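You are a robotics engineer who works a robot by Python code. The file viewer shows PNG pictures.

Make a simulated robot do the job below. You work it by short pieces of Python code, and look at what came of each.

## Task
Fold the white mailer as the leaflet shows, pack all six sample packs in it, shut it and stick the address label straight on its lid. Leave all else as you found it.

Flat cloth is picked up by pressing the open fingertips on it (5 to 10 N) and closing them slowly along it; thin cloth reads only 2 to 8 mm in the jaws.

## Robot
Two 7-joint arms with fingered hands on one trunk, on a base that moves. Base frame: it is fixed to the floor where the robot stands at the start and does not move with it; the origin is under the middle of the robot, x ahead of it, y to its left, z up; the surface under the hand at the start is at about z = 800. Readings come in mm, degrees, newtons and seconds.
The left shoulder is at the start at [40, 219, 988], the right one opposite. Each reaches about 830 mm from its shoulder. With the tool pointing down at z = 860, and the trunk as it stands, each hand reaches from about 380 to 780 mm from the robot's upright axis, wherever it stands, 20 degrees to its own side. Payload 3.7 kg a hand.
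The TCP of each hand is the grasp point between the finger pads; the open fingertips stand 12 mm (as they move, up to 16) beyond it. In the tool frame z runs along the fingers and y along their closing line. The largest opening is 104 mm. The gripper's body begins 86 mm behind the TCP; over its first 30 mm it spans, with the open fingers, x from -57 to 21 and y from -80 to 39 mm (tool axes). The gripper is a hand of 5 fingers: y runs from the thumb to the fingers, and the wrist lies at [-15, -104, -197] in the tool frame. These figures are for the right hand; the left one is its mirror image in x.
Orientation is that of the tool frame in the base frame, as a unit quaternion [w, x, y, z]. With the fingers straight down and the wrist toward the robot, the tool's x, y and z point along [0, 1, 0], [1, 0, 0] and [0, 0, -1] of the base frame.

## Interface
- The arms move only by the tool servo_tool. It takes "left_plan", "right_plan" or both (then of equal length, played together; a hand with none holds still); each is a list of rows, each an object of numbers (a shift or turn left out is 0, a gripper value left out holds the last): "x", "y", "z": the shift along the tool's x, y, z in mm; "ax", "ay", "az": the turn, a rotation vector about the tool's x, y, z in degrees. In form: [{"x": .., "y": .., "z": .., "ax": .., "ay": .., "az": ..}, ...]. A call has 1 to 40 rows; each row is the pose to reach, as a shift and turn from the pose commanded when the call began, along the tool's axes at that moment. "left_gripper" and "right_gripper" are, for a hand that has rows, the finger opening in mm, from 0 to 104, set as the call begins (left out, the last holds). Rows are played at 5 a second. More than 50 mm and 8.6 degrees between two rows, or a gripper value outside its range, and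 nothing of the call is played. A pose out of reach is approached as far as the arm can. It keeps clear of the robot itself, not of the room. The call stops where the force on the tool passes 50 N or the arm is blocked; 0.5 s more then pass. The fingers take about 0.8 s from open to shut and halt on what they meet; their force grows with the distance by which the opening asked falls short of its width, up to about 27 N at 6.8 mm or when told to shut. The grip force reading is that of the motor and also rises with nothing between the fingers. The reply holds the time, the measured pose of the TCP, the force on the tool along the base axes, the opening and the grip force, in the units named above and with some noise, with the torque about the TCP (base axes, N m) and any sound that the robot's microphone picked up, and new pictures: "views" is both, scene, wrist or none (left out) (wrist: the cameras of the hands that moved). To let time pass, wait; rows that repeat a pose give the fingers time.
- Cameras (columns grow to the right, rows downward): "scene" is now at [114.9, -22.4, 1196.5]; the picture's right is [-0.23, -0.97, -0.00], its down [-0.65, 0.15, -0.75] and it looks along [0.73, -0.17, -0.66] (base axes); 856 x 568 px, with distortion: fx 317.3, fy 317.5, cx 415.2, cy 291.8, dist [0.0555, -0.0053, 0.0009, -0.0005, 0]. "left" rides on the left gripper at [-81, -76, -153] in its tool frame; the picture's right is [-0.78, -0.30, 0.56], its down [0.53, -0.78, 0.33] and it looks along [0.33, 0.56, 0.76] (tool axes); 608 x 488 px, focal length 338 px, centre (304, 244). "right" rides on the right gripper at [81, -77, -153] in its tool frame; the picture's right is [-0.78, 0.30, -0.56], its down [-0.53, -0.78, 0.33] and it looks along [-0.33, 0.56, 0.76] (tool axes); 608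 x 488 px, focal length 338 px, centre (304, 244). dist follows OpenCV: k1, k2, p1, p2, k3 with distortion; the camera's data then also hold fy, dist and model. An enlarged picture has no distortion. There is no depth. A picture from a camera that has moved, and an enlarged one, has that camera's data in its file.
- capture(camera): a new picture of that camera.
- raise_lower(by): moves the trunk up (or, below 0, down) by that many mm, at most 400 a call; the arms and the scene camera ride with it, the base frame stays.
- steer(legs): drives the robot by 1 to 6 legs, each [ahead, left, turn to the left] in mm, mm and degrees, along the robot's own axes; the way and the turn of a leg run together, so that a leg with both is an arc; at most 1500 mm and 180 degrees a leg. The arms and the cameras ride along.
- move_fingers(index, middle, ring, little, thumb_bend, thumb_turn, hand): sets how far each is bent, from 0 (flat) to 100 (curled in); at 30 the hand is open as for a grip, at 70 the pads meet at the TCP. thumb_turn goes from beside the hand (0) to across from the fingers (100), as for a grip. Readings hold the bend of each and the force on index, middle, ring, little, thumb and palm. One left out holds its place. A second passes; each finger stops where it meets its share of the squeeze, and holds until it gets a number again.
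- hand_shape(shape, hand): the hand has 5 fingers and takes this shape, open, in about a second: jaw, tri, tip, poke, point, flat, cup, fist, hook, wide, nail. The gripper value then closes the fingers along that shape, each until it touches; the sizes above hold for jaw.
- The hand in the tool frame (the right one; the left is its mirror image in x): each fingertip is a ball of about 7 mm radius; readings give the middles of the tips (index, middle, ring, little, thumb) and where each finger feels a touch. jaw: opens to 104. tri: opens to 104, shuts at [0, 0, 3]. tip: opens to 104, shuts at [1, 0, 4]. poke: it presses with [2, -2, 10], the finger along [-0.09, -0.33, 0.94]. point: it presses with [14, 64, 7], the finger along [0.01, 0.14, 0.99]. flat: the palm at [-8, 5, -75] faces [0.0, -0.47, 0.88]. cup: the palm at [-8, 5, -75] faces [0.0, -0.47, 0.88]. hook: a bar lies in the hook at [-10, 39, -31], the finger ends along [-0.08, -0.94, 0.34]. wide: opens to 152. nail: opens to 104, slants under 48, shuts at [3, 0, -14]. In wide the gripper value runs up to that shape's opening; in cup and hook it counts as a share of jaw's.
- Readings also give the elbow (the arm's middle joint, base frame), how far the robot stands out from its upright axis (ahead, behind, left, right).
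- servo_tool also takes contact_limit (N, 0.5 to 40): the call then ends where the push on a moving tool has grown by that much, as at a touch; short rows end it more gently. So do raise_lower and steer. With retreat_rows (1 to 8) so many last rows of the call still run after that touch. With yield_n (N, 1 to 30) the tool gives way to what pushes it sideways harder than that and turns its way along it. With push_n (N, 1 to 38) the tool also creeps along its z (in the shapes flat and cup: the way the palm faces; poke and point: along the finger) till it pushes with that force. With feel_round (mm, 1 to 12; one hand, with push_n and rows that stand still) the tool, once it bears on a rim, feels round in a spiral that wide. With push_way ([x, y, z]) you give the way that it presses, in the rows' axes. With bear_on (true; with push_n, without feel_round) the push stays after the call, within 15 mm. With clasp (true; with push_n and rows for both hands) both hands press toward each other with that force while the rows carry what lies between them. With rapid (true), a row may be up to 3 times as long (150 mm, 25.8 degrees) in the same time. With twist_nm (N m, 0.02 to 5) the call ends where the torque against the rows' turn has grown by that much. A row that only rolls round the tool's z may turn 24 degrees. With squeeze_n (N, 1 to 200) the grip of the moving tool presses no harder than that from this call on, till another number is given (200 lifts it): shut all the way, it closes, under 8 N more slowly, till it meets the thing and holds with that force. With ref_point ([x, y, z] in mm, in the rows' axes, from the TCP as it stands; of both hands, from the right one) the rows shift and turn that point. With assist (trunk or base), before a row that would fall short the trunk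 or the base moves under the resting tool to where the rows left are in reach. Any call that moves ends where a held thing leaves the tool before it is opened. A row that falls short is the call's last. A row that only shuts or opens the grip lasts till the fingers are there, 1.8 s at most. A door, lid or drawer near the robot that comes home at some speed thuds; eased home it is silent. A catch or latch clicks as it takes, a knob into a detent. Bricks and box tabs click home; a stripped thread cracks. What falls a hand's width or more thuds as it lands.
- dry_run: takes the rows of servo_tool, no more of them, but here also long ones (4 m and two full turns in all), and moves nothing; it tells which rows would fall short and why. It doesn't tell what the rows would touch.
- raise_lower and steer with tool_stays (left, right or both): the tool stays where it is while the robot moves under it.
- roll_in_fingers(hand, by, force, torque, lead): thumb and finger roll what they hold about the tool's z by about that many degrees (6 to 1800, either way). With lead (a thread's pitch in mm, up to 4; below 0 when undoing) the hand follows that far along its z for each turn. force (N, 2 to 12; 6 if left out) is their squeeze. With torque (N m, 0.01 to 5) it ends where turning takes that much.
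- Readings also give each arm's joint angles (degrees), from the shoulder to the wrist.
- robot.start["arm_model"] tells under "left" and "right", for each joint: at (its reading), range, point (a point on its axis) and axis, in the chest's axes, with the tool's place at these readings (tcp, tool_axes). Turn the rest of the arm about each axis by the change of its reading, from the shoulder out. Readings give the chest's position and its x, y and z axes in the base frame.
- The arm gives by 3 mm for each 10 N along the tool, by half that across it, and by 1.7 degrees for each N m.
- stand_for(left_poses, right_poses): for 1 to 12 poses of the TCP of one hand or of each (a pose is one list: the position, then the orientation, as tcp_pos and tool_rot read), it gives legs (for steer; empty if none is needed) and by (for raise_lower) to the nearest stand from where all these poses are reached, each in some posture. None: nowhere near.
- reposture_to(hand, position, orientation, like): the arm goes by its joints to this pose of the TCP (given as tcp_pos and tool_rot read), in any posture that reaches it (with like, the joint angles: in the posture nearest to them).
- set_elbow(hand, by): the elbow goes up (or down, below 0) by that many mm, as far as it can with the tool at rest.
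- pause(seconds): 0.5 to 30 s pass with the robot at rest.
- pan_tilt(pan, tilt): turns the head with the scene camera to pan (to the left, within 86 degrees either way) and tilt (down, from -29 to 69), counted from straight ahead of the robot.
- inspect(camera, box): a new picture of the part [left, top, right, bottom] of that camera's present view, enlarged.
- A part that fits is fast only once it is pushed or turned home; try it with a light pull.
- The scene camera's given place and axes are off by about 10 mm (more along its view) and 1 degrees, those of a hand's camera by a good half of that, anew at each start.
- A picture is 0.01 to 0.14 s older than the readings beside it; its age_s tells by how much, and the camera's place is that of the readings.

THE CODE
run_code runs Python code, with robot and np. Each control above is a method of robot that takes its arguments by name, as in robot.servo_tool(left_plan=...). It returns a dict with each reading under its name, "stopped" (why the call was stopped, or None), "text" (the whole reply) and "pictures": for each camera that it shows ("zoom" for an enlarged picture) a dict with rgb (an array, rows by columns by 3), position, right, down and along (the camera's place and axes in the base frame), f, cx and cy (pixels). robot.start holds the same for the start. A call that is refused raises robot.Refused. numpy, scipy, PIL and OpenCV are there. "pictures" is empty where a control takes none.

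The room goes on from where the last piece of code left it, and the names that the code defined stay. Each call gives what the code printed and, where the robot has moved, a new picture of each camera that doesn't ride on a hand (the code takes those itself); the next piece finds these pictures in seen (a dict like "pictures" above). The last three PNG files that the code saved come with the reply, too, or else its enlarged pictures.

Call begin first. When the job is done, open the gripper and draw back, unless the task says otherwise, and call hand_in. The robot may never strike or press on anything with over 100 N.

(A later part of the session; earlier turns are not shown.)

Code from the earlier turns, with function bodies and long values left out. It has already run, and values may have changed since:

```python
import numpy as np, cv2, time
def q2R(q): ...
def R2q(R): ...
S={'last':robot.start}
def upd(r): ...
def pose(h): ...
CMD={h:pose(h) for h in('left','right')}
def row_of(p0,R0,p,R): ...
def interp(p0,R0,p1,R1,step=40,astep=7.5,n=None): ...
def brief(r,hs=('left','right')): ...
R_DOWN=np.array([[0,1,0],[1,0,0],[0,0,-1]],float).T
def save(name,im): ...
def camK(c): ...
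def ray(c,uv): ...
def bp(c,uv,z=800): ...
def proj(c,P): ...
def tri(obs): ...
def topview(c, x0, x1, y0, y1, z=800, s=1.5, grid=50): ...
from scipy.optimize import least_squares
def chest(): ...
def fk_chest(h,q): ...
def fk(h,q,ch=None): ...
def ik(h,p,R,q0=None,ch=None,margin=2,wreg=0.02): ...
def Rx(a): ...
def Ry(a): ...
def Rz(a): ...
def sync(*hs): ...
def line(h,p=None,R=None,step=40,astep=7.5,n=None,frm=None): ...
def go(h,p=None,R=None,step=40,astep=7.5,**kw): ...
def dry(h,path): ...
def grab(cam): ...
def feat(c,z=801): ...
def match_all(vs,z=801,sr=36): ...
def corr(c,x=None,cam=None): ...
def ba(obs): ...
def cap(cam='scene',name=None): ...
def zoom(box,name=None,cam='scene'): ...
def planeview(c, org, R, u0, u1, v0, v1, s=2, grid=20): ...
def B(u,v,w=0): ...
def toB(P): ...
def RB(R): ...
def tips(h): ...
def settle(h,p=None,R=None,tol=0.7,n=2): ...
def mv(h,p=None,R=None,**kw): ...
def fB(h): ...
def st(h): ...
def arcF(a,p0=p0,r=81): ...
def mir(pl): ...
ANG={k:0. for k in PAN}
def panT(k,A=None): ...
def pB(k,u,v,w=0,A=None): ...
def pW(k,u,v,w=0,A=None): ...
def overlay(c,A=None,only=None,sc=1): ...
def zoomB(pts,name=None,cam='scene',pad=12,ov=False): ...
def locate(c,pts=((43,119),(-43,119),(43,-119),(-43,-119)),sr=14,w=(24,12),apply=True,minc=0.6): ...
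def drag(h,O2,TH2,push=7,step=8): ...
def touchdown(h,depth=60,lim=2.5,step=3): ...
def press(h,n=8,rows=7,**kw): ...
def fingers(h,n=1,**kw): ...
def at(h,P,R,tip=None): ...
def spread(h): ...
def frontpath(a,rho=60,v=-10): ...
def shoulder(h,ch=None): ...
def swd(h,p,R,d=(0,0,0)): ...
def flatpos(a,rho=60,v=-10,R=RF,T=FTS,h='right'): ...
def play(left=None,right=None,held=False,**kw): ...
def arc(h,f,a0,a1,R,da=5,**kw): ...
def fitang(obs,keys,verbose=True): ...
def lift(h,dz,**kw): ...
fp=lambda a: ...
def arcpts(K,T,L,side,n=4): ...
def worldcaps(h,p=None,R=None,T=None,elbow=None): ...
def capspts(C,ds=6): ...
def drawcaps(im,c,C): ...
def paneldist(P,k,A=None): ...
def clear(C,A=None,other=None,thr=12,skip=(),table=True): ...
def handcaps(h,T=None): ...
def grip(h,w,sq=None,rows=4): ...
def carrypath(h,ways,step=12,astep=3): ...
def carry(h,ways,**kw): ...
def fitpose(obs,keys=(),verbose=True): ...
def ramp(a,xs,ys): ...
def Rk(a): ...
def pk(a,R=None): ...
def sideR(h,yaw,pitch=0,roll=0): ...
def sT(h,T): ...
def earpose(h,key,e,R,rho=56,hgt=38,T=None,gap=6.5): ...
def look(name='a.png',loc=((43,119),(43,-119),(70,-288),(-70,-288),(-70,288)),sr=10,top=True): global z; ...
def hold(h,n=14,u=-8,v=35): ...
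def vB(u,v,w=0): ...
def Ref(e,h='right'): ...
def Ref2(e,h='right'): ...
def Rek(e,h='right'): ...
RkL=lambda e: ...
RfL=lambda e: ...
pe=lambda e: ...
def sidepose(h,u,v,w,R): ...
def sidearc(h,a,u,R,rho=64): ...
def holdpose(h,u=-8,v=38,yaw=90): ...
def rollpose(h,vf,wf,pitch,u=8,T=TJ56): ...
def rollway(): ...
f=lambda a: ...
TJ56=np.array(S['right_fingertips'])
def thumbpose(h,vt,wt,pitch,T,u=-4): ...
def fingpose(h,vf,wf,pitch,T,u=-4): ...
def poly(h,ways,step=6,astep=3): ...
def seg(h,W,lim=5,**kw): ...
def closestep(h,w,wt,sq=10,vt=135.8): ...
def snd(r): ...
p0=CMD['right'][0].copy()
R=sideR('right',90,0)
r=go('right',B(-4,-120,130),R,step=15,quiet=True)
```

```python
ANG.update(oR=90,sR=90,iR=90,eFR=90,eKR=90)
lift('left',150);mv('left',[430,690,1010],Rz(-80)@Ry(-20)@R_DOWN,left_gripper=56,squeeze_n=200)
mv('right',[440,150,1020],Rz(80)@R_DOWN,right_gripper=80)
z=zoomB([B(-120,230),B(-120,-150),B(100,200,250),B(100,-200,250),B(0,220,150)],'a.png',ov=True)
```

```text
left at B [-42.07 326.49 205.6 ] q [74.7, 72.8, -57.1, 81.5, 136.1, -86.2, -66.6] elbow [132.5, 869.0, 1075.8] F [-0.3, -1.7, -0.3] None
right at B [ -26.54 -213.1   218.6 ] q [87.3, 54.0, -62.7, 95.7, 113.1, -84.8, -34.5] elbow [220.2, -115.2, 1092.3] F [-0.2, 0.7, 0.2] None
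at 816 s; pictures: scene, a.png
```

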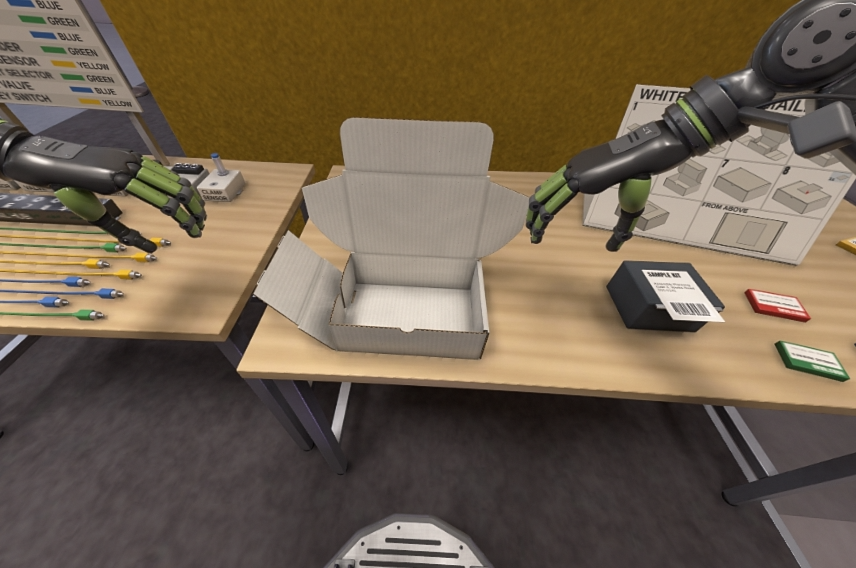

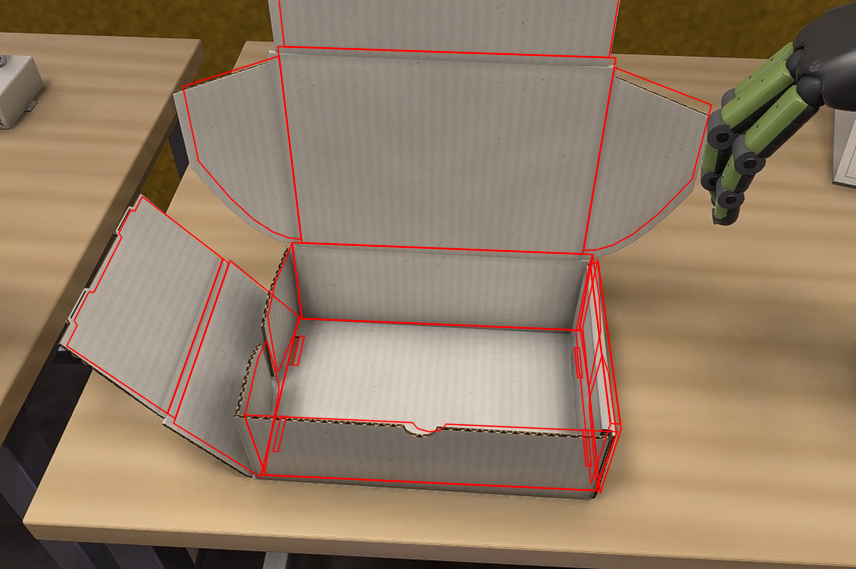

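```python
fitpose([(z,'base',(43,119),(294,351)),(z,'oL',(-82.5,125.5),(254,476)),(z,'F',(-162,11),(404,426)),(z,'F',(-162,-11),(438,428)),(z,'F',(-162,122.5),(235,415)),(z,'F',(-162,-122.5),(605,435)),(z,'F',(-80.5,-122.5),(592,493)),
(z,'K',(160.5,122.5),(287,247)),(z,'K',(160.5,-122.5),(590,259)),(z,'lid',(319.5,114.5),(269,52)),(z,'lid',(319.5,-114.5),(613,66)),(z,'iL',(-75.5,292),(60,344)),(z,'iL',(75.5,292),(135,197))],keys=('F','K','lid','oL'))
p,R=holdpose('right',-8,38,85)
mv('right',p+[0,0,150],R,right_gripper=80);mv('right',p+[0,0,15],R);touchdown('right',30);press('right',18,rows=8)
h='left'
W1=[fingpose(h,285,110,-40,TJ56)]
W2=[fingpose(h,215,112,-42,TJ56),fingpose(h,160,128,-42,TJ56),fingpose(h,136,132,-42,TJ56)]
W3=[fingpose(h,117,134,-42,TJ56),fingpose(h,100,127,-42,TJ56),fingpose(h,89,117,-42,TJ56),thumbpose(h,135.5,61,-42,TJ56)]
W4=[thumbpose(h,135.5,58,-30,TJ56),thumbpose(h,135.5,56,-18,TJ56)]
W5=[thumbpose(h,135.5,54,-8,TJ56),thumbpose(h,135.5,50,0,TJ56)]
for p,R in W1+W5: print(clear(worldcaps(h,p,R,sT(h,TJ56)),other=worldcaps('right'),thr=20,skip=('eFL','eKL','iL','sL','oL')))
r=dry(h,W1+W2+W3+W4+W5);print(S['left_fingertips'])
if 'every row' in r['text']:
    mv(h,W1[0][0]+[0,15,60],W1[0][1]);mv(h,*W1[0])
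    r=play(left=poly(h,W2),contact_limit=4);print(S['left_joint angles'],S['left_elbow'])
    if not r['stopped']: r=seg(h,W3)
    ANG.update(oL=90,sL=38,iL=35)
    z=zoomB([B(-90,20),B(-90,200),B(90,20,160),B(90,200,160)],'a.png',ov=True);cap('right','b.png')
```

```text
{'O': array([467.65, 369.1 , 802.5 ]), 'TH': np.float64(-1.0790915579845315)} {'F': np.float64(85.8), 'K': np.float64(86.5), 'lid': np.float64(-1.6), 'oL': np.float64(52.4)} res [-0.3 -0.9 -0.4  0.6  0.3 -1.  -0.1 -1.2  0.6  1.   4.3  0.9 -3.1 -0.2 -0.8 -1.1 -1.   0.9  0.1  0.4  0.1 -0.3 -2.   0.7  1.9 -1.2]
right at B [ -6.63 -38.53 158.8 ] q [85.7, 30.5, -72.7, 91.9, 102.1, -70.3, -24.6] elbow [303.2, -17.7, 1082.2] F [-1.5, -0.2, 0.2] None
right at B [ -8.44 -37.87  26.2 ] q [72.4, 31.4, -78.3, 91.6, 93.8, -58.7, -30.9] elbow [290.7, -19.3, 1014.4] F [0.1, -0.1, 0.7] None
  !! ["stopped in row 7 (right hand): the force on the tool changed by as much as was asked; the commanded pose now lies on the row's line, as far along as the tool got"]
right B [ -8.3 -38.9  11.4] F [-0.1  0.3 -0.2] ff [0.1, 0.0, 0.0, 0.0, 0.5, 0.0] touch [None, None, None, None, [2.5, -53.0, 11.9]]
right B [ -7.8 -38.4  11.2] F [-0.3 -2.  18.3] ff [0.1, 6.2, 0.0, 0.0, 12.3, 0.0] touch [None, [-9.0, 47.7, 12.2], None, None, [4.2, -55.0, 9.8]]
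torque [-0.4, 0.06, -0.08]
{}
{}
{('f1', 'other'): 17.0, ('f1tip', 'other'): 19.0}
every row is in reach
left fingertips at the last pose, as now bent (base frame): [[459.0, 435.0, 849.0], [476.0, 435.0, 849.0], [492.0, 434.0, 852.0], [507.0, 431.0, 866.0], [466.0, 506.0, 851.0]]
[[-5.9, 34.6, 3.7], [11.2, 34.7, 3.7], [27.3, 36.0, 0.5], [41.7, 38.6, -12.8], [0.4, -35.8, 3.9]]
left at B [ -4.37 329.98 150.5 ] q [66.8, 55.5, -54.4, 47.0, 146.8, -103.9, -90.5] elbow [205.3, 820.8, 1032.8] F [0.4, 0.0, 0.2] None
left at B [ -4.39 315.47  91.2 ] q [62.0, 53.6, -57.8, 45.9, 147.8, -101.1, -97.7] elbow [207.8, 812.8, 1009.4] F [-1.1, -1.1, 0.3] None
t=837.5 stopped=None
 left p=[465.8, 534.3, 913.8] q=[0.359, 0.933, -0.007, -0.002] F=[-0.9, 0.0, 0.0] w=55.4 ff=[0.1, 0.4, 0.0, 0.0, 0.1, 0.0]
[51.6, 51.0, -47.5, 76.5, 142.7, -76.1, -82.7] [196.9, 806.2, 976.1]
left B [ -4.8 112.5  88.8] F [0.6 2.4 1.7] ff [0.1, 1.9, 0.1, 0.0, 0.1, 0.0] touch [None, [9.1, 34.4, 11.5], None, None, None]
thumb [ -4.4 136.4  61.8] mid [  6.5  84.4 109.4] None
at 842 s; pictures: scene, a.png, b.png
```

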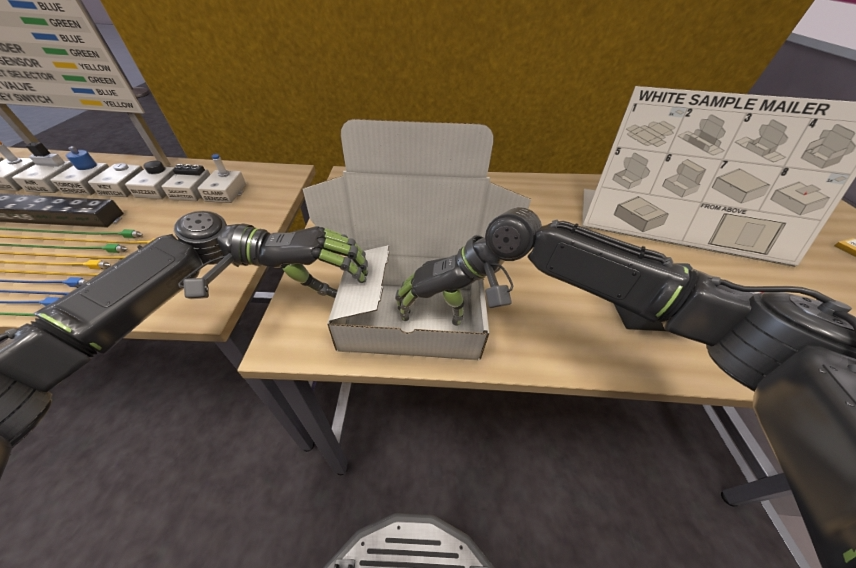

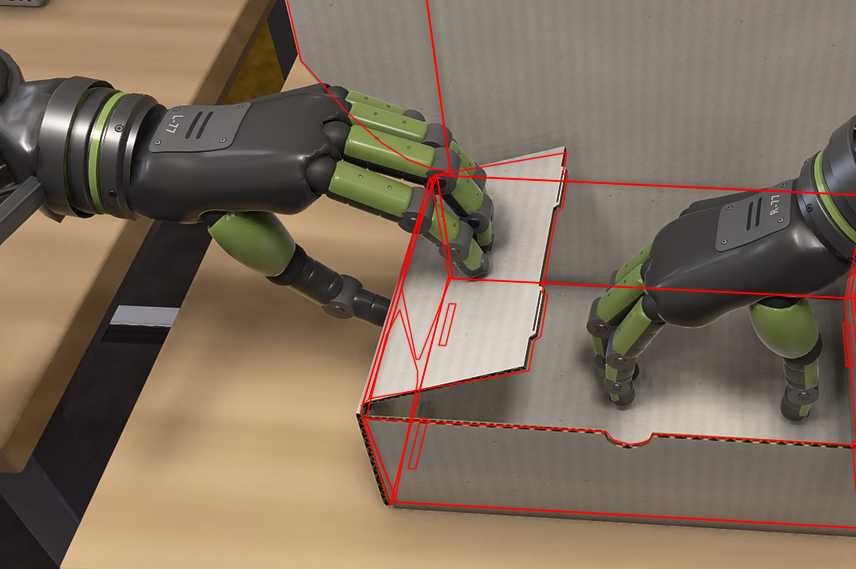

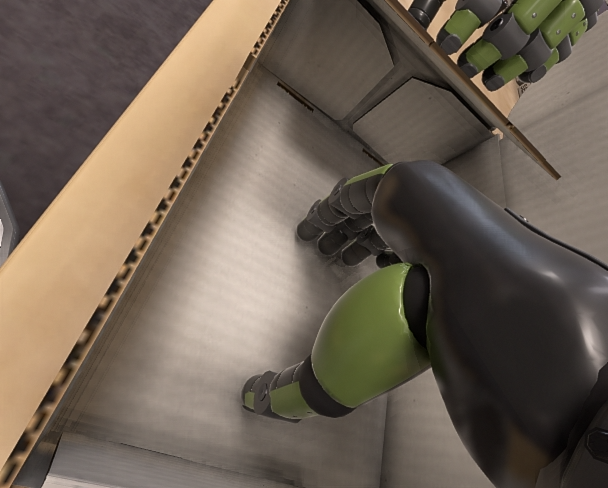

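```python
r=seg(h,W4)
if not r['stopped']: r=seg(h,W5)
if not r['stopped']:
    for w,wt in((48,44),(40,37),(33,31),(27,27)): closestep(h,w,wt,vt=135.5)
z=zoomB([B(-90,20),B(-90,200),B(90,20,160),B(90,200,160)],'a.png');cap('right','b.png');
```

```text
left B [ -4.3 101.8  71.3] F [ 0.1 -0.7  1.9] ff [0.1, 1.8, 0.1, 0.0, 0.0, 0.1] touch [None, [11.3, 34.0, 12.1], None, None, None]
thumb [ -3.7 134.7  56.5] mid [ 6.8 67.7 78.6] None
left B [-3.  96.4 53.5] F [-0.   0.6  1.7] ff [0.3, 1.5, 0.1, 0.0, 0.8, 0.0] touch [[-5.7, 31.3, 9.1], [12.5, 35.4, 12.3], None, None, [0.1, -29.6, 3.0]]
thumb [ -2.8 132.9  50.6] mid [ 7.5 61.6 50.5] None
48 width 44.7 F [0.2 1.4 1.2] ff [0.8, 0.3, 0.6, 0.1, 2.1, 0.0] thumb [ -4.9 131.6  44. ] mid [ 6.7 71.7 42.8] []
  !! ['stopped in row 4 (left hand): the held thing left the tool; the commanded pose is now the measured one']
40 width 36.6 F [-0.8  0.2  0. ] ff [0.8, 0.8, 0.0, 0.0, 1.8, 0.1] thumb [ -4.8 132.9  38.6] mid [ 6.2 82.2 38.2] []
  !! ['stopped in row 4 (left hand): the held thing left the tool; the commanded pose is now the measured one']
33 width 29.3 F [-0.3  0.5  1. ] ff [1.1, 0.4, 0.2, 0.0, 2.0, 0.1] thumb [ -3.8 133.5  32.2] mid [ 6.5 90.7 32.2] []
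  !! ['stopped in row 3 (left hand): the held thing left the tool; the commanded pose is now the measured one']
27 width 26.8 F [ 0.1  0.5 -0.2] ff [1.8, 1.0, 1.0, 0.1, 4.1, 0.0] thumb [ -6.6 133.6  29.1] mid [ 4.9 94.8 26.7] []
at 860 s; pictures: scene, a.png, b.png
```

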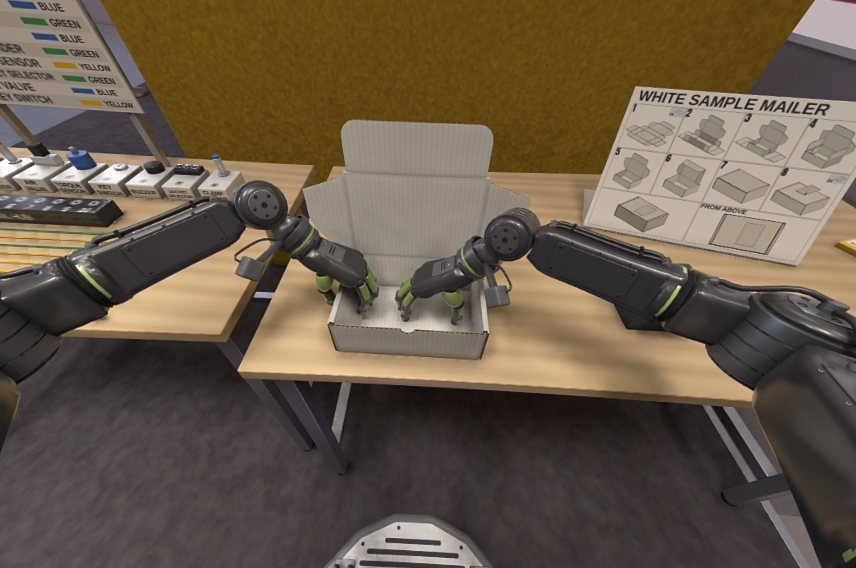

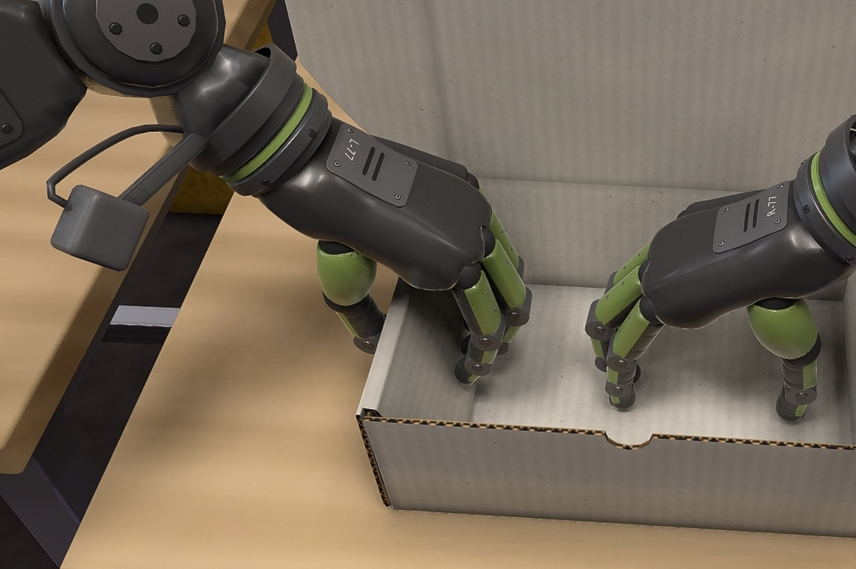

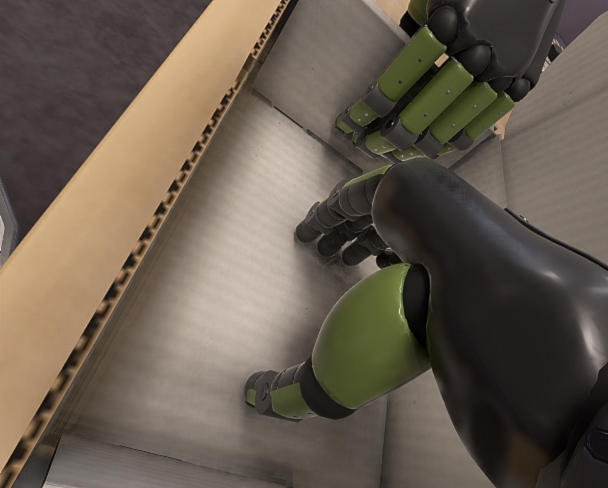

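```python
sync('left');b0=toB(CMD['left'][0]);print(b0)
for pit,v,dz in((-2,117.5,0.5),(-5,120,1.5),(-8,122,2.5)):
    R=sideR('left',90,pit);p=B(b0[0],v,b0[2]+dz)
    r=play(left=line('left',p,R,n=2)+[(p,R)]*3,left_gripper=0,squeeze_n=200,quiet=True)
    print(pit,S['left_width'],snd(r));st('left')
    if S['left_width']<13:break
zoomB([B(-70,90,0),B(-70,125,0),B(0,90,0),B(0,125,25)],'a.png',cam='right',pad=10);
```

```text
[ -6.41 114.7   31.  ]
-2 19.9 []
left B [ -5.4 119.   29.7] F [ 0.2  3.  -0.1] ff [11.0, 4.8, 1.9, 0.0, 20.8, 0.1] touch [[-7.2, 11.5, 4.0], [11.0, 12.2, 3.8], [28.1, 12.1, 0.5], None, [-1.0, -10.1, 2.4]]
-5 15.7 []
left B [ -4.7 119.5  30.6] F [-0.2  2.7 -1.7] ff [11.0, 4.9, 0.9, 0.6, 20.9, 0.0] touch [[-5.2, 9.2, 4.3], [10.7, 10.5, 2.9], [27.5, 9.7, -1.7], [43.0, 8.9, -11.8], [0.5, -7.4, 2.0]]
-8 9.4 []
left B [ -5.4 121.4  32.8] F [ 0.8  4.2 -4.3] ff [10.4, 5.3, 0.9, 1.8, 22.2, 0.0] touch [[-7.7, 6.0, 3.6], [9.5, 6.5, 2.0], [26.0, 5.9, -0.7], [41.2, 8.1, -12.6], [-1.8, -3.7, 2.3]]
at 865 s; pictures: scene, a.png
```

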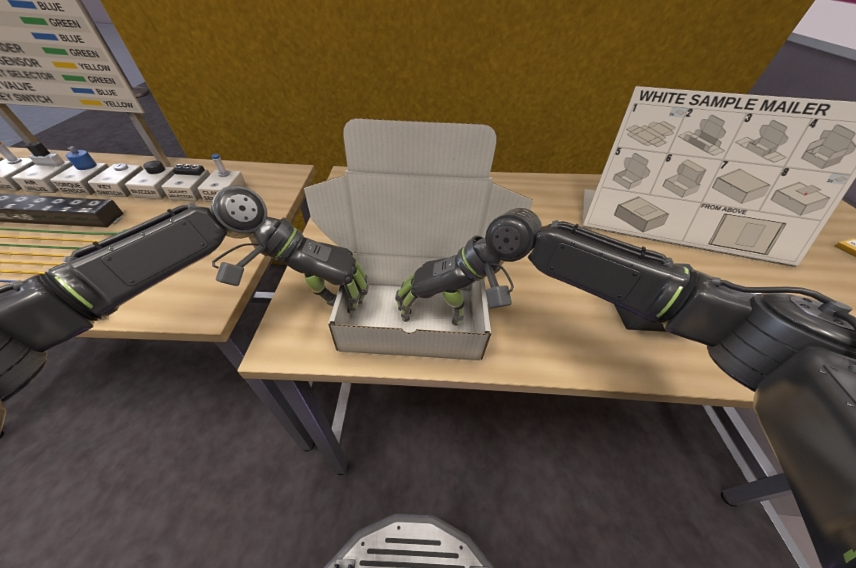

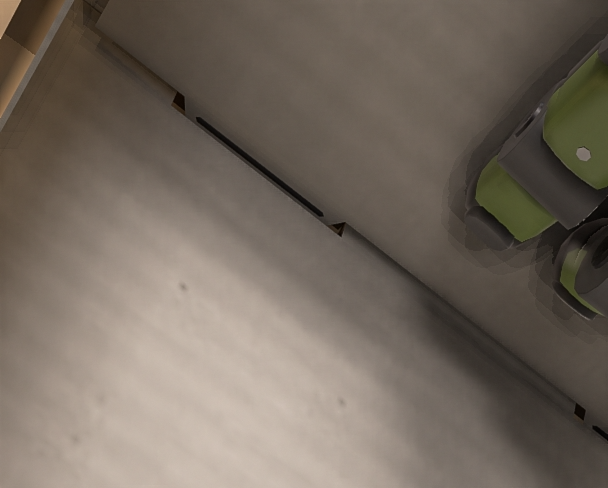

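```python
for pit,dz in((-3,0),(1,-2),(5,-4.5),(8,-6),(10,-7)):
    R=sideR('left',90,pit);p=B(b0[0],122,b0[2]+dz)
    r=play(left=line('left',p,R,n=2)+[(p,R)]*3,quiet=True)
    print(pit,S['left_width'],snd(r));st('left')
    if 'click' in r['text']:break
for w in(9,16,40):
    r=play(left=[CMD['left']]*4,left_gripper=w,quiet=True);print(w,S['left_width'],snd(r))
sync('left');r=go('left',B(-4,120,130),sideR('left',90,0),step=15,quiet=True);print(snd(r))
zoomB([B(-70,90,0),B(-70,125,0),B(70,90,0),B(70,125,85)],'a.png',cam='right',pad=10);
zoomB([B(-70,100,0),B(-70,125,0),B(-15,100,0),B(-15,125,15)],'b.png',cam='right',pad=5);
```

```text
-3 9.2 []
left B [ -6.1 121.5  28.1] F [-1.   3.2 -2.6] ff [10.0, 5.5, 1.7, 1.0, 21.5, 0.0] touch [[-5.2, 4.2, 3.2], [9.6, 5.8, 1.5], [27.8, 5.4, -1.8], [42.2, 7.0, -13.8], [-0.7, -3.3, 1.9]]
1 8.7 []
left B [ -5.9 121.2  27.8] F [-2.5  2.7  0.9] ff [10.6, 5.7, 1.6, 1.6, 21.9, 0.0] touch [[-4.9, 5.0, 2.9], [10.0, 4.8, 2.6], [26.8, 4.9, -1.4], [43.1, 5.1, -13.7], [-0.1, -3.5, 0.9]]
  !! ['heard: click, click']
5 8.4 ['heard: click, click']
left B [ -4.8 120.4  29. ] F [-1.8  1.8  5.6] ff [11.2, 6.5, 2.0, 0.9, 22.5, 0.0] touch [[-4.9, 4.5, 2.4], [10.7, 4.7, 2.7], [26.9, 4.4, -0.3], [41.9, 4.1, -12.5], [-0.4, -4.2, 1.0]]
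  !! ['heard: click, click']
9 10.8 ['heard: click, click']
16 16.2 []
40 39.6 []
[]
at 876 s; pictures: scene, a.png, b.png
```

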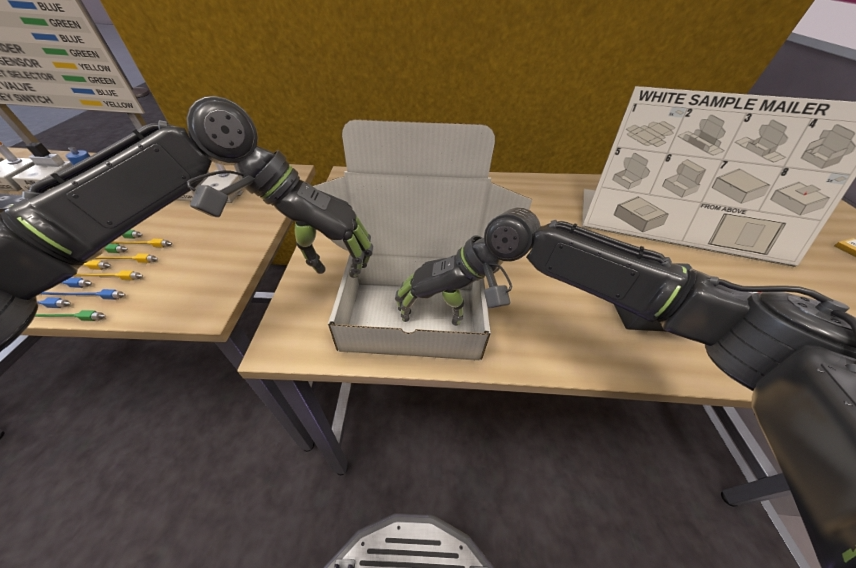

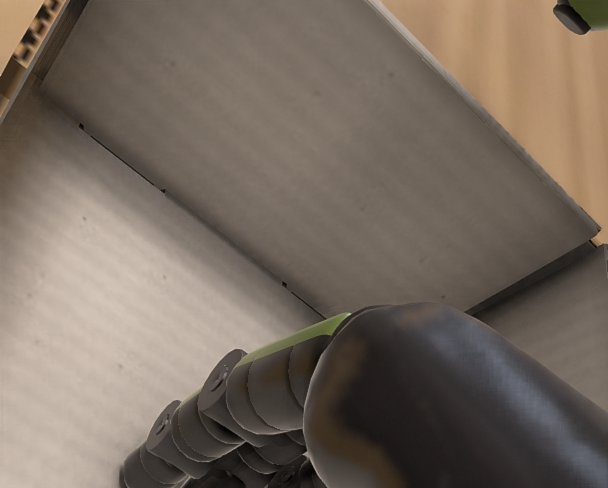

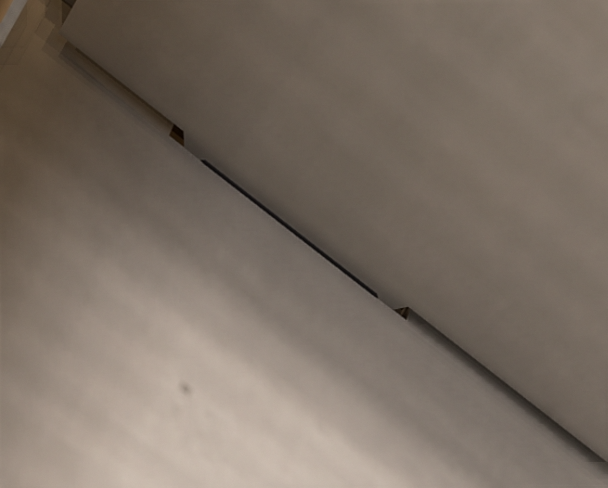

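```python
ANG.update(oL=90,sL=90,iL=90,eFL=90,eKL=90)
go('left',CMD['left'][0]+vB(0,70,20),quiet=True)
upd(robot.hand_shape(shape='flat',hand='left'));upd(robot.pause(seconds=0.5))
z=zoomB([B(-120,150),B(-120,-150),B(100,150,120),B(100,-150,120)],'c.png',ov=True)
Rn=sideR('left',90,-5)
p1,_=sidepose('left',0,118,105,Rn);p2,_=sidepose('left',0,118,84,Rn)
mv('left',p1,Rn);r=go('left',p2,Rn,step=2,contact_limit=2,quiet=True);st('left');print(toB(tips('left'))[1],snd(r))
sync('left');r=play(left=[CMD['left']]*7,push_n=7,push_way=(Rn.T@[0,0,-1]).tolist(),quiet=True);st('left');print(toB(tips('left'))[1],snd(r))
zoomB([B(-70,100,0),B(-70,125,0),B(-15,100,0),B(-15,125,15)],'a.png',cam='right',pad=5)
r=lift('left',40);print(snd(r))
zoomB([B(-70,100,0),B(-70,125,0),B(-15,100,0),B(-15,125,15)],'b.png',cam='right',pad=5);
```

```text
left at B [-11.02 221.13  76.7 ] q [68.6, 55.7, -63.5, 85.1, 115.2, -79.3, -65.8] elbow [210.3, 819.9, 1034.8] F [0.3, 0.2, -0.1] None
  !! ["stopped in row 11 (left hand): the force on the tool changed by as much as was asked; the commanded pose now lies on the row's line, as far along as the tool got"]
left B [-11.3 224.2  58.6] F [0.3 0.3 1.4] ff [0.0, 1.0, 0.0, 0.0, 0.1, 0.1] touch [None, [10.9, 107.2, -14.2], None, None, None]
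[  0.02 119.86  88.15] ["stopped in row 11 (left hand): the force on the tool changed by as much as was asked; the commanded pose now lies on the row's line, as far along as the tool got"]
left B [-10.8 222.1  54.2] F [-0.2  1.5  5.9] ff [0.0, 5.5, 0.1, 0.1, 0.0, 0.0] touch [None, [10.8, 107.4, -16.8], None, None, None]
[  0.49 117.05  87.71] []
[]
at 885 s; pictures: scene, c.png, a.png, b.png
```

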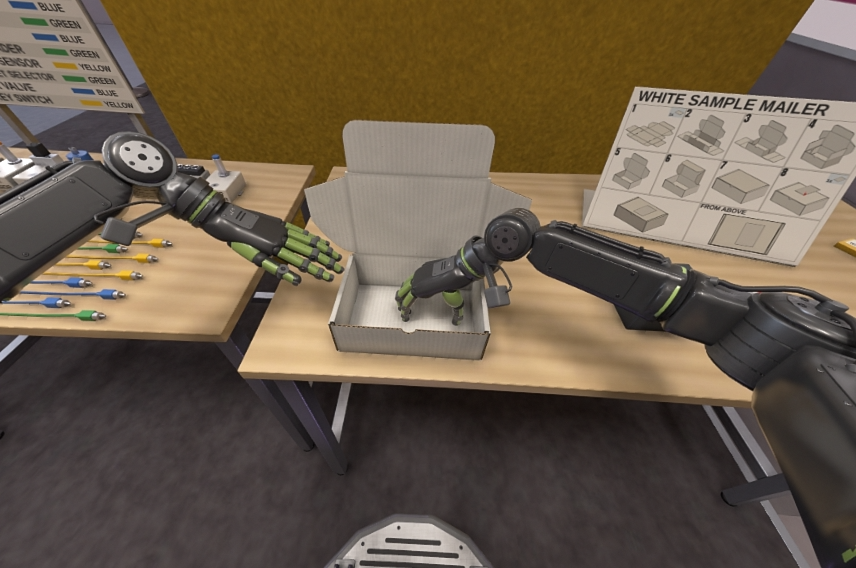

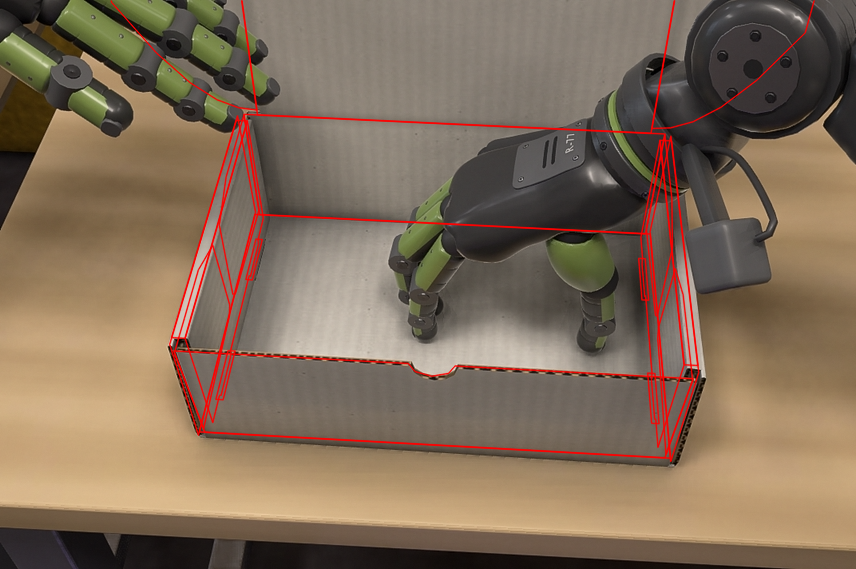

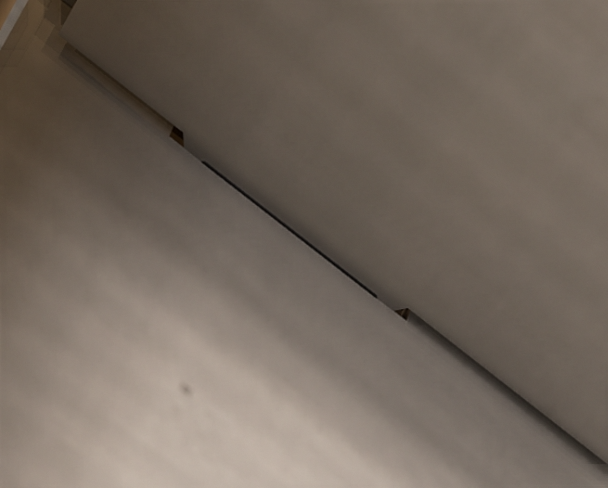

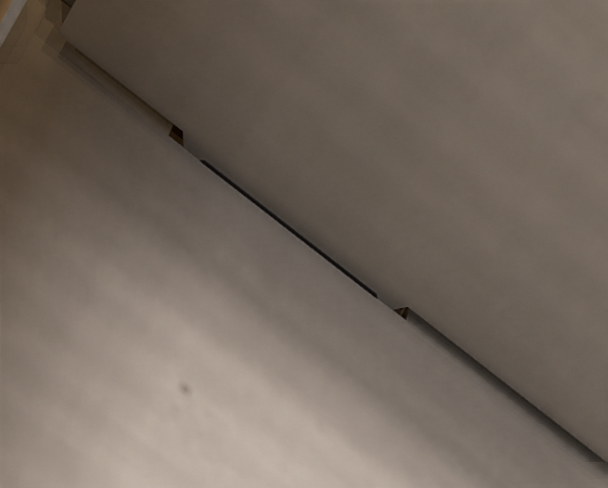

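```python
mv('left',[380,680,1000],Rz(-30)@R_DOWN)
upd(robot.hand_shape(shape='jaw',hand='left'))
lift('right',140);mv('right',[370,60,1000],Rz(30)@R_DOWN)
z=zoomB([B(-120,150),B(-120,-150),B(100,200,320),B(100,-200,320)],'a.png',ov=True)
r=upd(robot.steer(legs=[[0,-720,0]]));print(S['robot x, y, heading'],r['stopped']);sync()
upd(robot.pan_tilt(pan=-12,tilt=42))
cA=cap();save('b.png',topview(cA,320,1080,-750,50,z=815,s=1.3))
```

```text
left at B [-92.36 307.51 199.2 ] q [75.2, 86.2, -53.6, 119.6, 97.2, -72.4, 4.8] elbow [62.8, 882.8, 1099.5] F [-0.3, -0.4, -0.4] None
right at B [ -92.49 -311.9   197.8 ] q [84.7, 84.0, -62.5, 126.1, 94.1, -72.5, 14.2] elbow [73.2, -181.9, 1104.4] F [-1.1, 0.3, -0.5] None
[-23.3, -370.7, -0.7] None
at 902 s; pictures: scene, a.png, b.png
```

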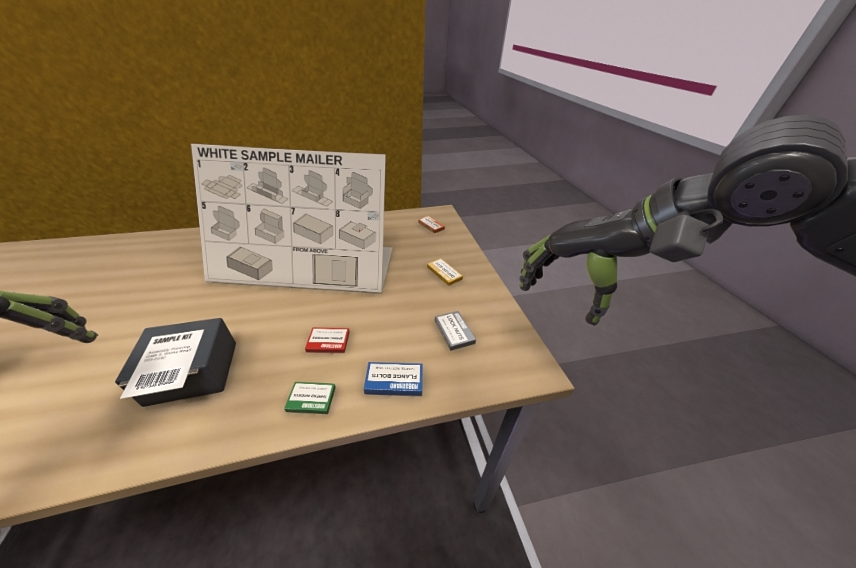

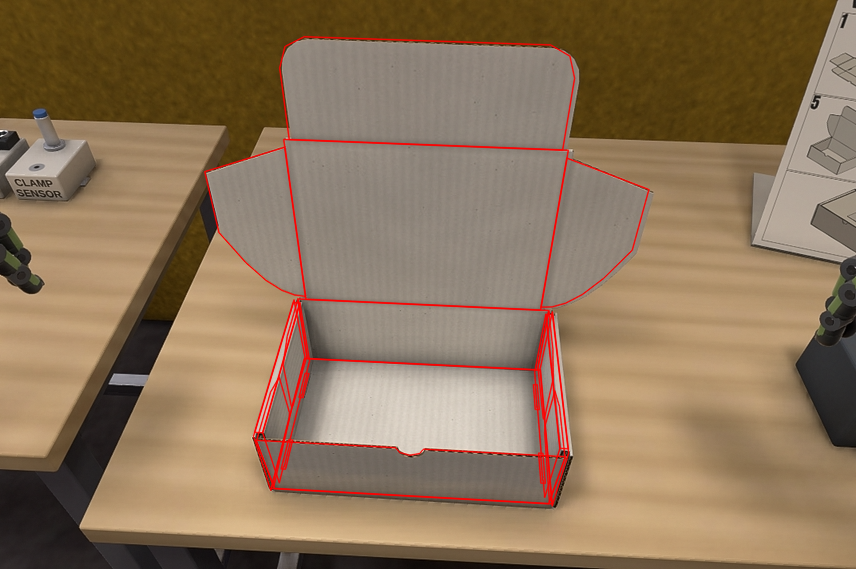

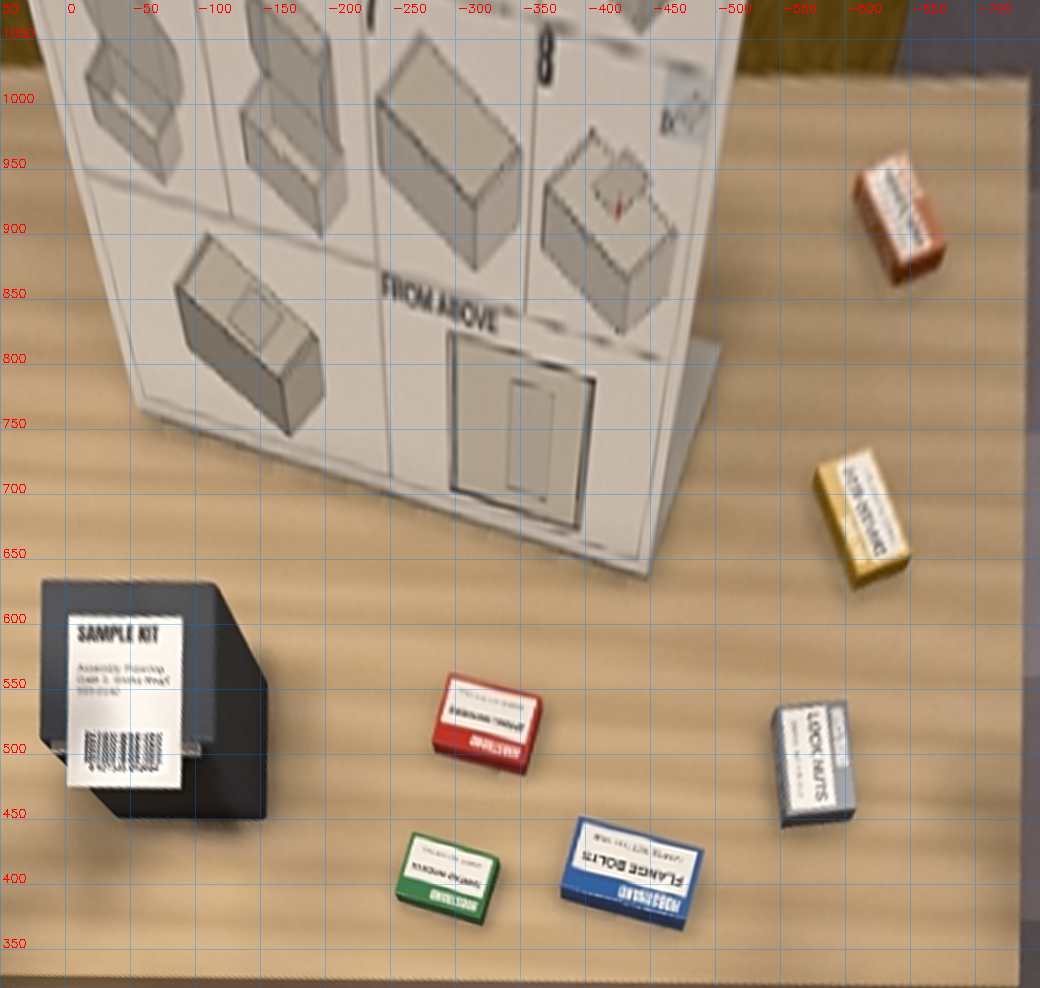

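```python
zA=zoom([275,315,435,421],'a.png');zB=zoom([395,250,545,360],'b.png');zC=zoom([385,200,495,273],'c.png')
```

```text
at 902 s; pictures: a.png, b.png, c.png
```

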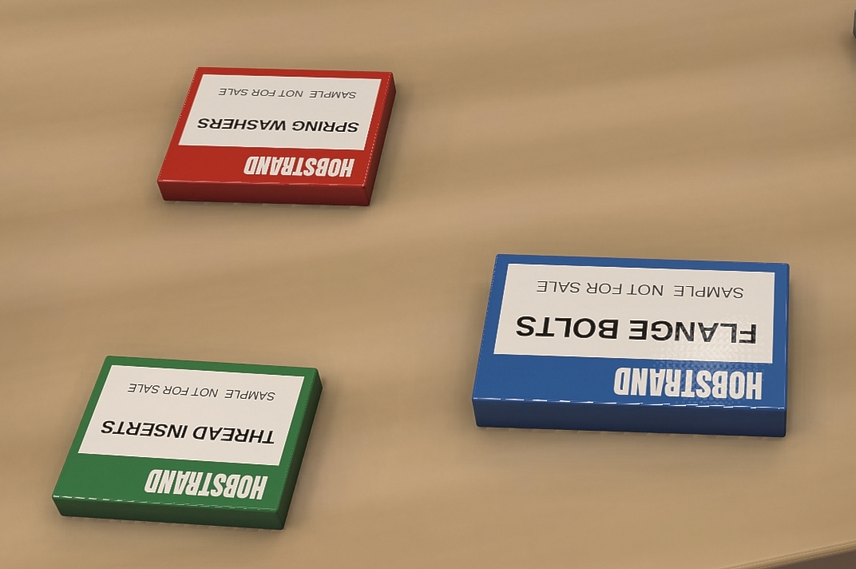

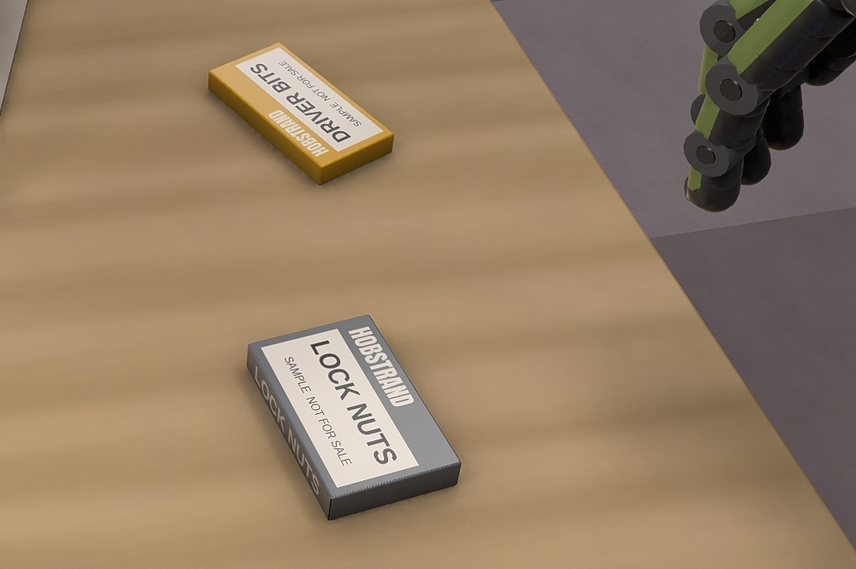

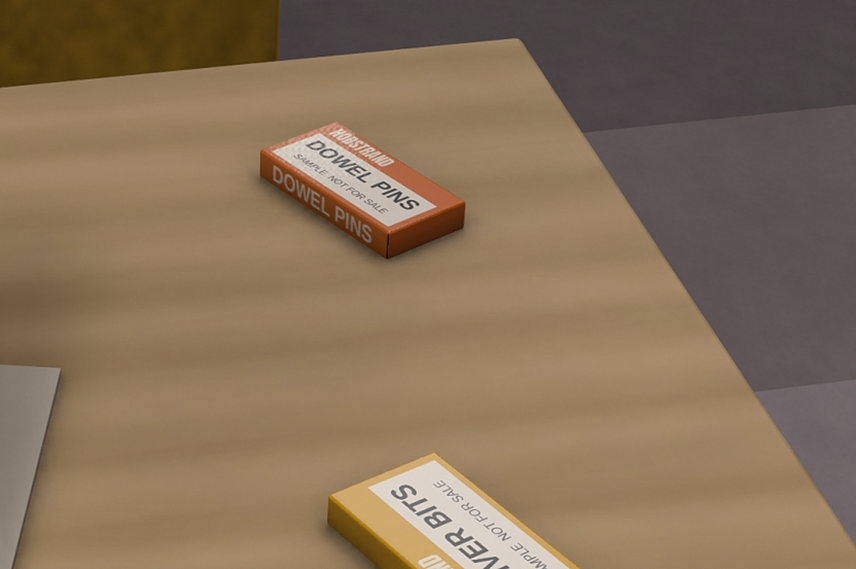

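```python
def fitbox(c,top,bot,z0=800.2):
    # top: 4 px in order round the face; bot: {index:px}
    P=bp(c,top,z0+14);ctr=P.mean(0);e=P[1]-P[0];th=np.degrees(np.arctan2(e[1],e[0]))
    sg=np.sign(np.cross(P[1]-P[0],P[3]-P[0])[2]);cs=np.array([[-1,-sg],[1,-sg],[1,sg],[-1,sg]])/2
    def pts(x,zz): return np.c_[x[:2]+(cs*x[3:5])@Rz(x[2])[:2,:2].T,np.full(4,zz)]
    def f(x): return np.r_[(proj(c,pts(x,z0+x[5]))-top).ravel(),np.ravel([proj(c,pts(x,z0)[i])-px for i,px in bot.items()])]
    s=least_squares(f,[*ctr[:2],th,np.linalg.norm(e),np.linalg.norm(P[3]-P[0]),14]);x=s.x
    if x[3]<x[4]: x[3],x[4]=x[4],x[3];x[2]+=90
    x[2]=(x[2]+90)%180-90
    return dict(c=x[:2].copy(),th=x[2],L=x[3],W=x[4],H=x[5],res=np.abs(s.fun).max())
PK={'red':fitbox(zA,[(196,67),(393,71),(365,186),(157,181)],{2:(369,206),3:(163,200),1:(396,90)}),
'green':fitbox(zA,[(105,355),(317,368),(279,510),(52,496)],{2:(284,530),3:(61,516),1:(322,388)}),
'blue':fitbox(zA,[(496,254),(789,263),(786,408),(472,398)],{2:(786,437),3:(476,427)}),
'grey':fitbox(zB,[(248,344),(369,314),(461,461),(331,497)],{2:(458,484),3:(329,520),0:(247,367)}),
'yellow':fitbox(zB,[(208,71),(279,43),(394,134),(321,167)],{2:(393,151),3:(320,185),0:(208,88)}),
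'orange':fitbox(zC,[(260,150),(335,122),(465,201),(388,231)],{2:(464,227),3:(387,259),0:(260,175)})}
for k,v in PK.items(): print(k,{a:np.round(b,1) for a,b in v.items()})
print('table corners',bp(cA,[[574,391],[452,205]],800))
```

```text
red {'c': array([ 529.2, -324.6]), 'th': np.float64(75.5), 'L': np.float64(74.8), 'W': np.float64(54.7), 'H': np.float64(11.0), 'res': np.float64(0.7)}
green {'c': array([ 408.1, -293.6]), 'th': np.float64(73.5), 'L': np.float64(69.8), 'W': np.float64(49.0), 'H': np.float64(12.0), 'res': np.float64(1.4)}
blue {'c': array([ 410. , -436.9]), 'th': np.float64(75.0), 'L': np.float64(99.8), 'W': np.float64(54.9), 'H': np.float64(17.2), 'res': np.float64(0.7)}
grey {'c': array([ 497.1, -579.1]), 'th': np.float64(6.0), 'L': np.float64(83.7), 'W': np.float64(54.5), 'H': np.float64(13.7), 'res': np.float64(1.1)}
yellow {'c': array([ 690.3, -617.5]), 'th': np.float64(21.2), 'L': np.float64(89.5), 'W': np.float64(44.6), 'H': np.float64(10.5), 'res': np.float64(0.9)}
orange {'c': array([ 923.2, -646.8]), 'th': np.float64(24.6), 'L': np.float64(79.0), 'W': np.float64(39.0), 'H': np.float64(11.5), 'res': np.float64(1.3)}
table corners [[ 323.23 -740.2   800.  ]
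 [1041.89 -752.93  800.  ]]
at 902 s; pictures: none, as the robot has not moved
```

```python
for h in('left','right'): upd(robot.hand_shape(shape='tri',hand=h))
upd(robot.pause(seconds=0.5));print(S['left_fingertips'],S['right_fingertips'])
HELD={}
def pick(h,name,yaw,hover=70,shot='a.png'):
    k=PK[name];R=Rz(yaw)@R_DOWN;p=np.array([*k['c'],811.5])
    mv(h,p+[0,0,hover+60],R,**{h+'_gripper':k['W']+24,'squeeze_n':200});mv(h,p+[0,0,22],R)
    r=go(h,p+[0,0,-5],R,step=2.5,contact_limit=2,quiet=True);sync(h)
    print('touch z',pose(h)[0],S[h+'_finger forces'])
    if pose(h)[0][2]>816: print('too high');cap(h,shot);return False
    go(h,CMD[h][0]+[0,0,1.0],quiet=True)
    grip(h,0,sq=12,rows=6);zg=pose(h)[0][2]-800.2
    go(h,CMD[h][0]+[0,0,30],step=8,quiet=True,held=True);go(h,CMD[h][0]+[0,0,90],step=25,quiet=True,held=True)
    print(name,'W',k['W'],'width',S[h+'_width'],S[h+'_finger forces'],S[h+'_ft_force'],'tcp above bottom',zg)
    HELD[h]=(name,zg);cap(h,shot);return True
dry('right',[(np.array([*PK['grey']['c'],940]),Rz(96)@R_DOWN),(np.array([*PK['grey']['c'],811]),Rz(96)@R_DOWN)])
pick('right','grey',96)
```

```text
[[-8.5, 57.0, 3.0], [9.3, 59.2, 4.1], [25.2, -6.7, -54.9], [36.7, -8.2, -62.4], [0.3, -59.9, 1.8]] [[8.8, 57.8, 3.0], [-8.9, 59.7, 3.1], [-24.6, -6.6, -55.0], [-36.0, -9.2, -61.4], [-0.1, -59.2, 1.8]]
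every row is in reach
right fingertips at the last pose, as now bent (base frame): [[481.0, -522.0, 808.0], [499.0, -520.0, 807.0], [522.0, -584.0, 866.0], [533.0, -584.0, 872.0], [502.0, -638.0, 809.0]]
right at B [  46.99 -946.68  139.3 ] q [81.1, 41.7, -65.8, 72.2, 111.8, -90.3, -64.5] elbow [260.7, -792.9, 1069.1] F [0.1, -0.6, -0.6] None
right at B [  46.92 -948.29   32.6 ] q [70.4, 42.3, -68.5, 72.2, 108.7, -80.2, -72.4] elbow [247.6, -792.1, 1024.3] F [0.1, -0.2, -0.3] None
  !! ["stopped in row 11 (right hand): the force on the tool changed by as much as was asked; the commanded pose now lies on the row's line, as far along as the tool got"]
touch z [ 497.2 -577.9  811.3] [0.1, 0.8, 0.0, 0.1, 0.1, 0.0]
right width 49.1 ff [5.9, 5.9, 0.0, 0.0, 11.7, 0.0] F [0.1, 0.9, 0.2]
grey W 54.50771660811904 width 48.8 [5.7, 6.0, 0.1, 0.1, 11.6, 0.0] [-0.4, -0.6, -0.9] tcp above bottom 12.799999999999955
at 919 s; pictures: scene, a.png
```

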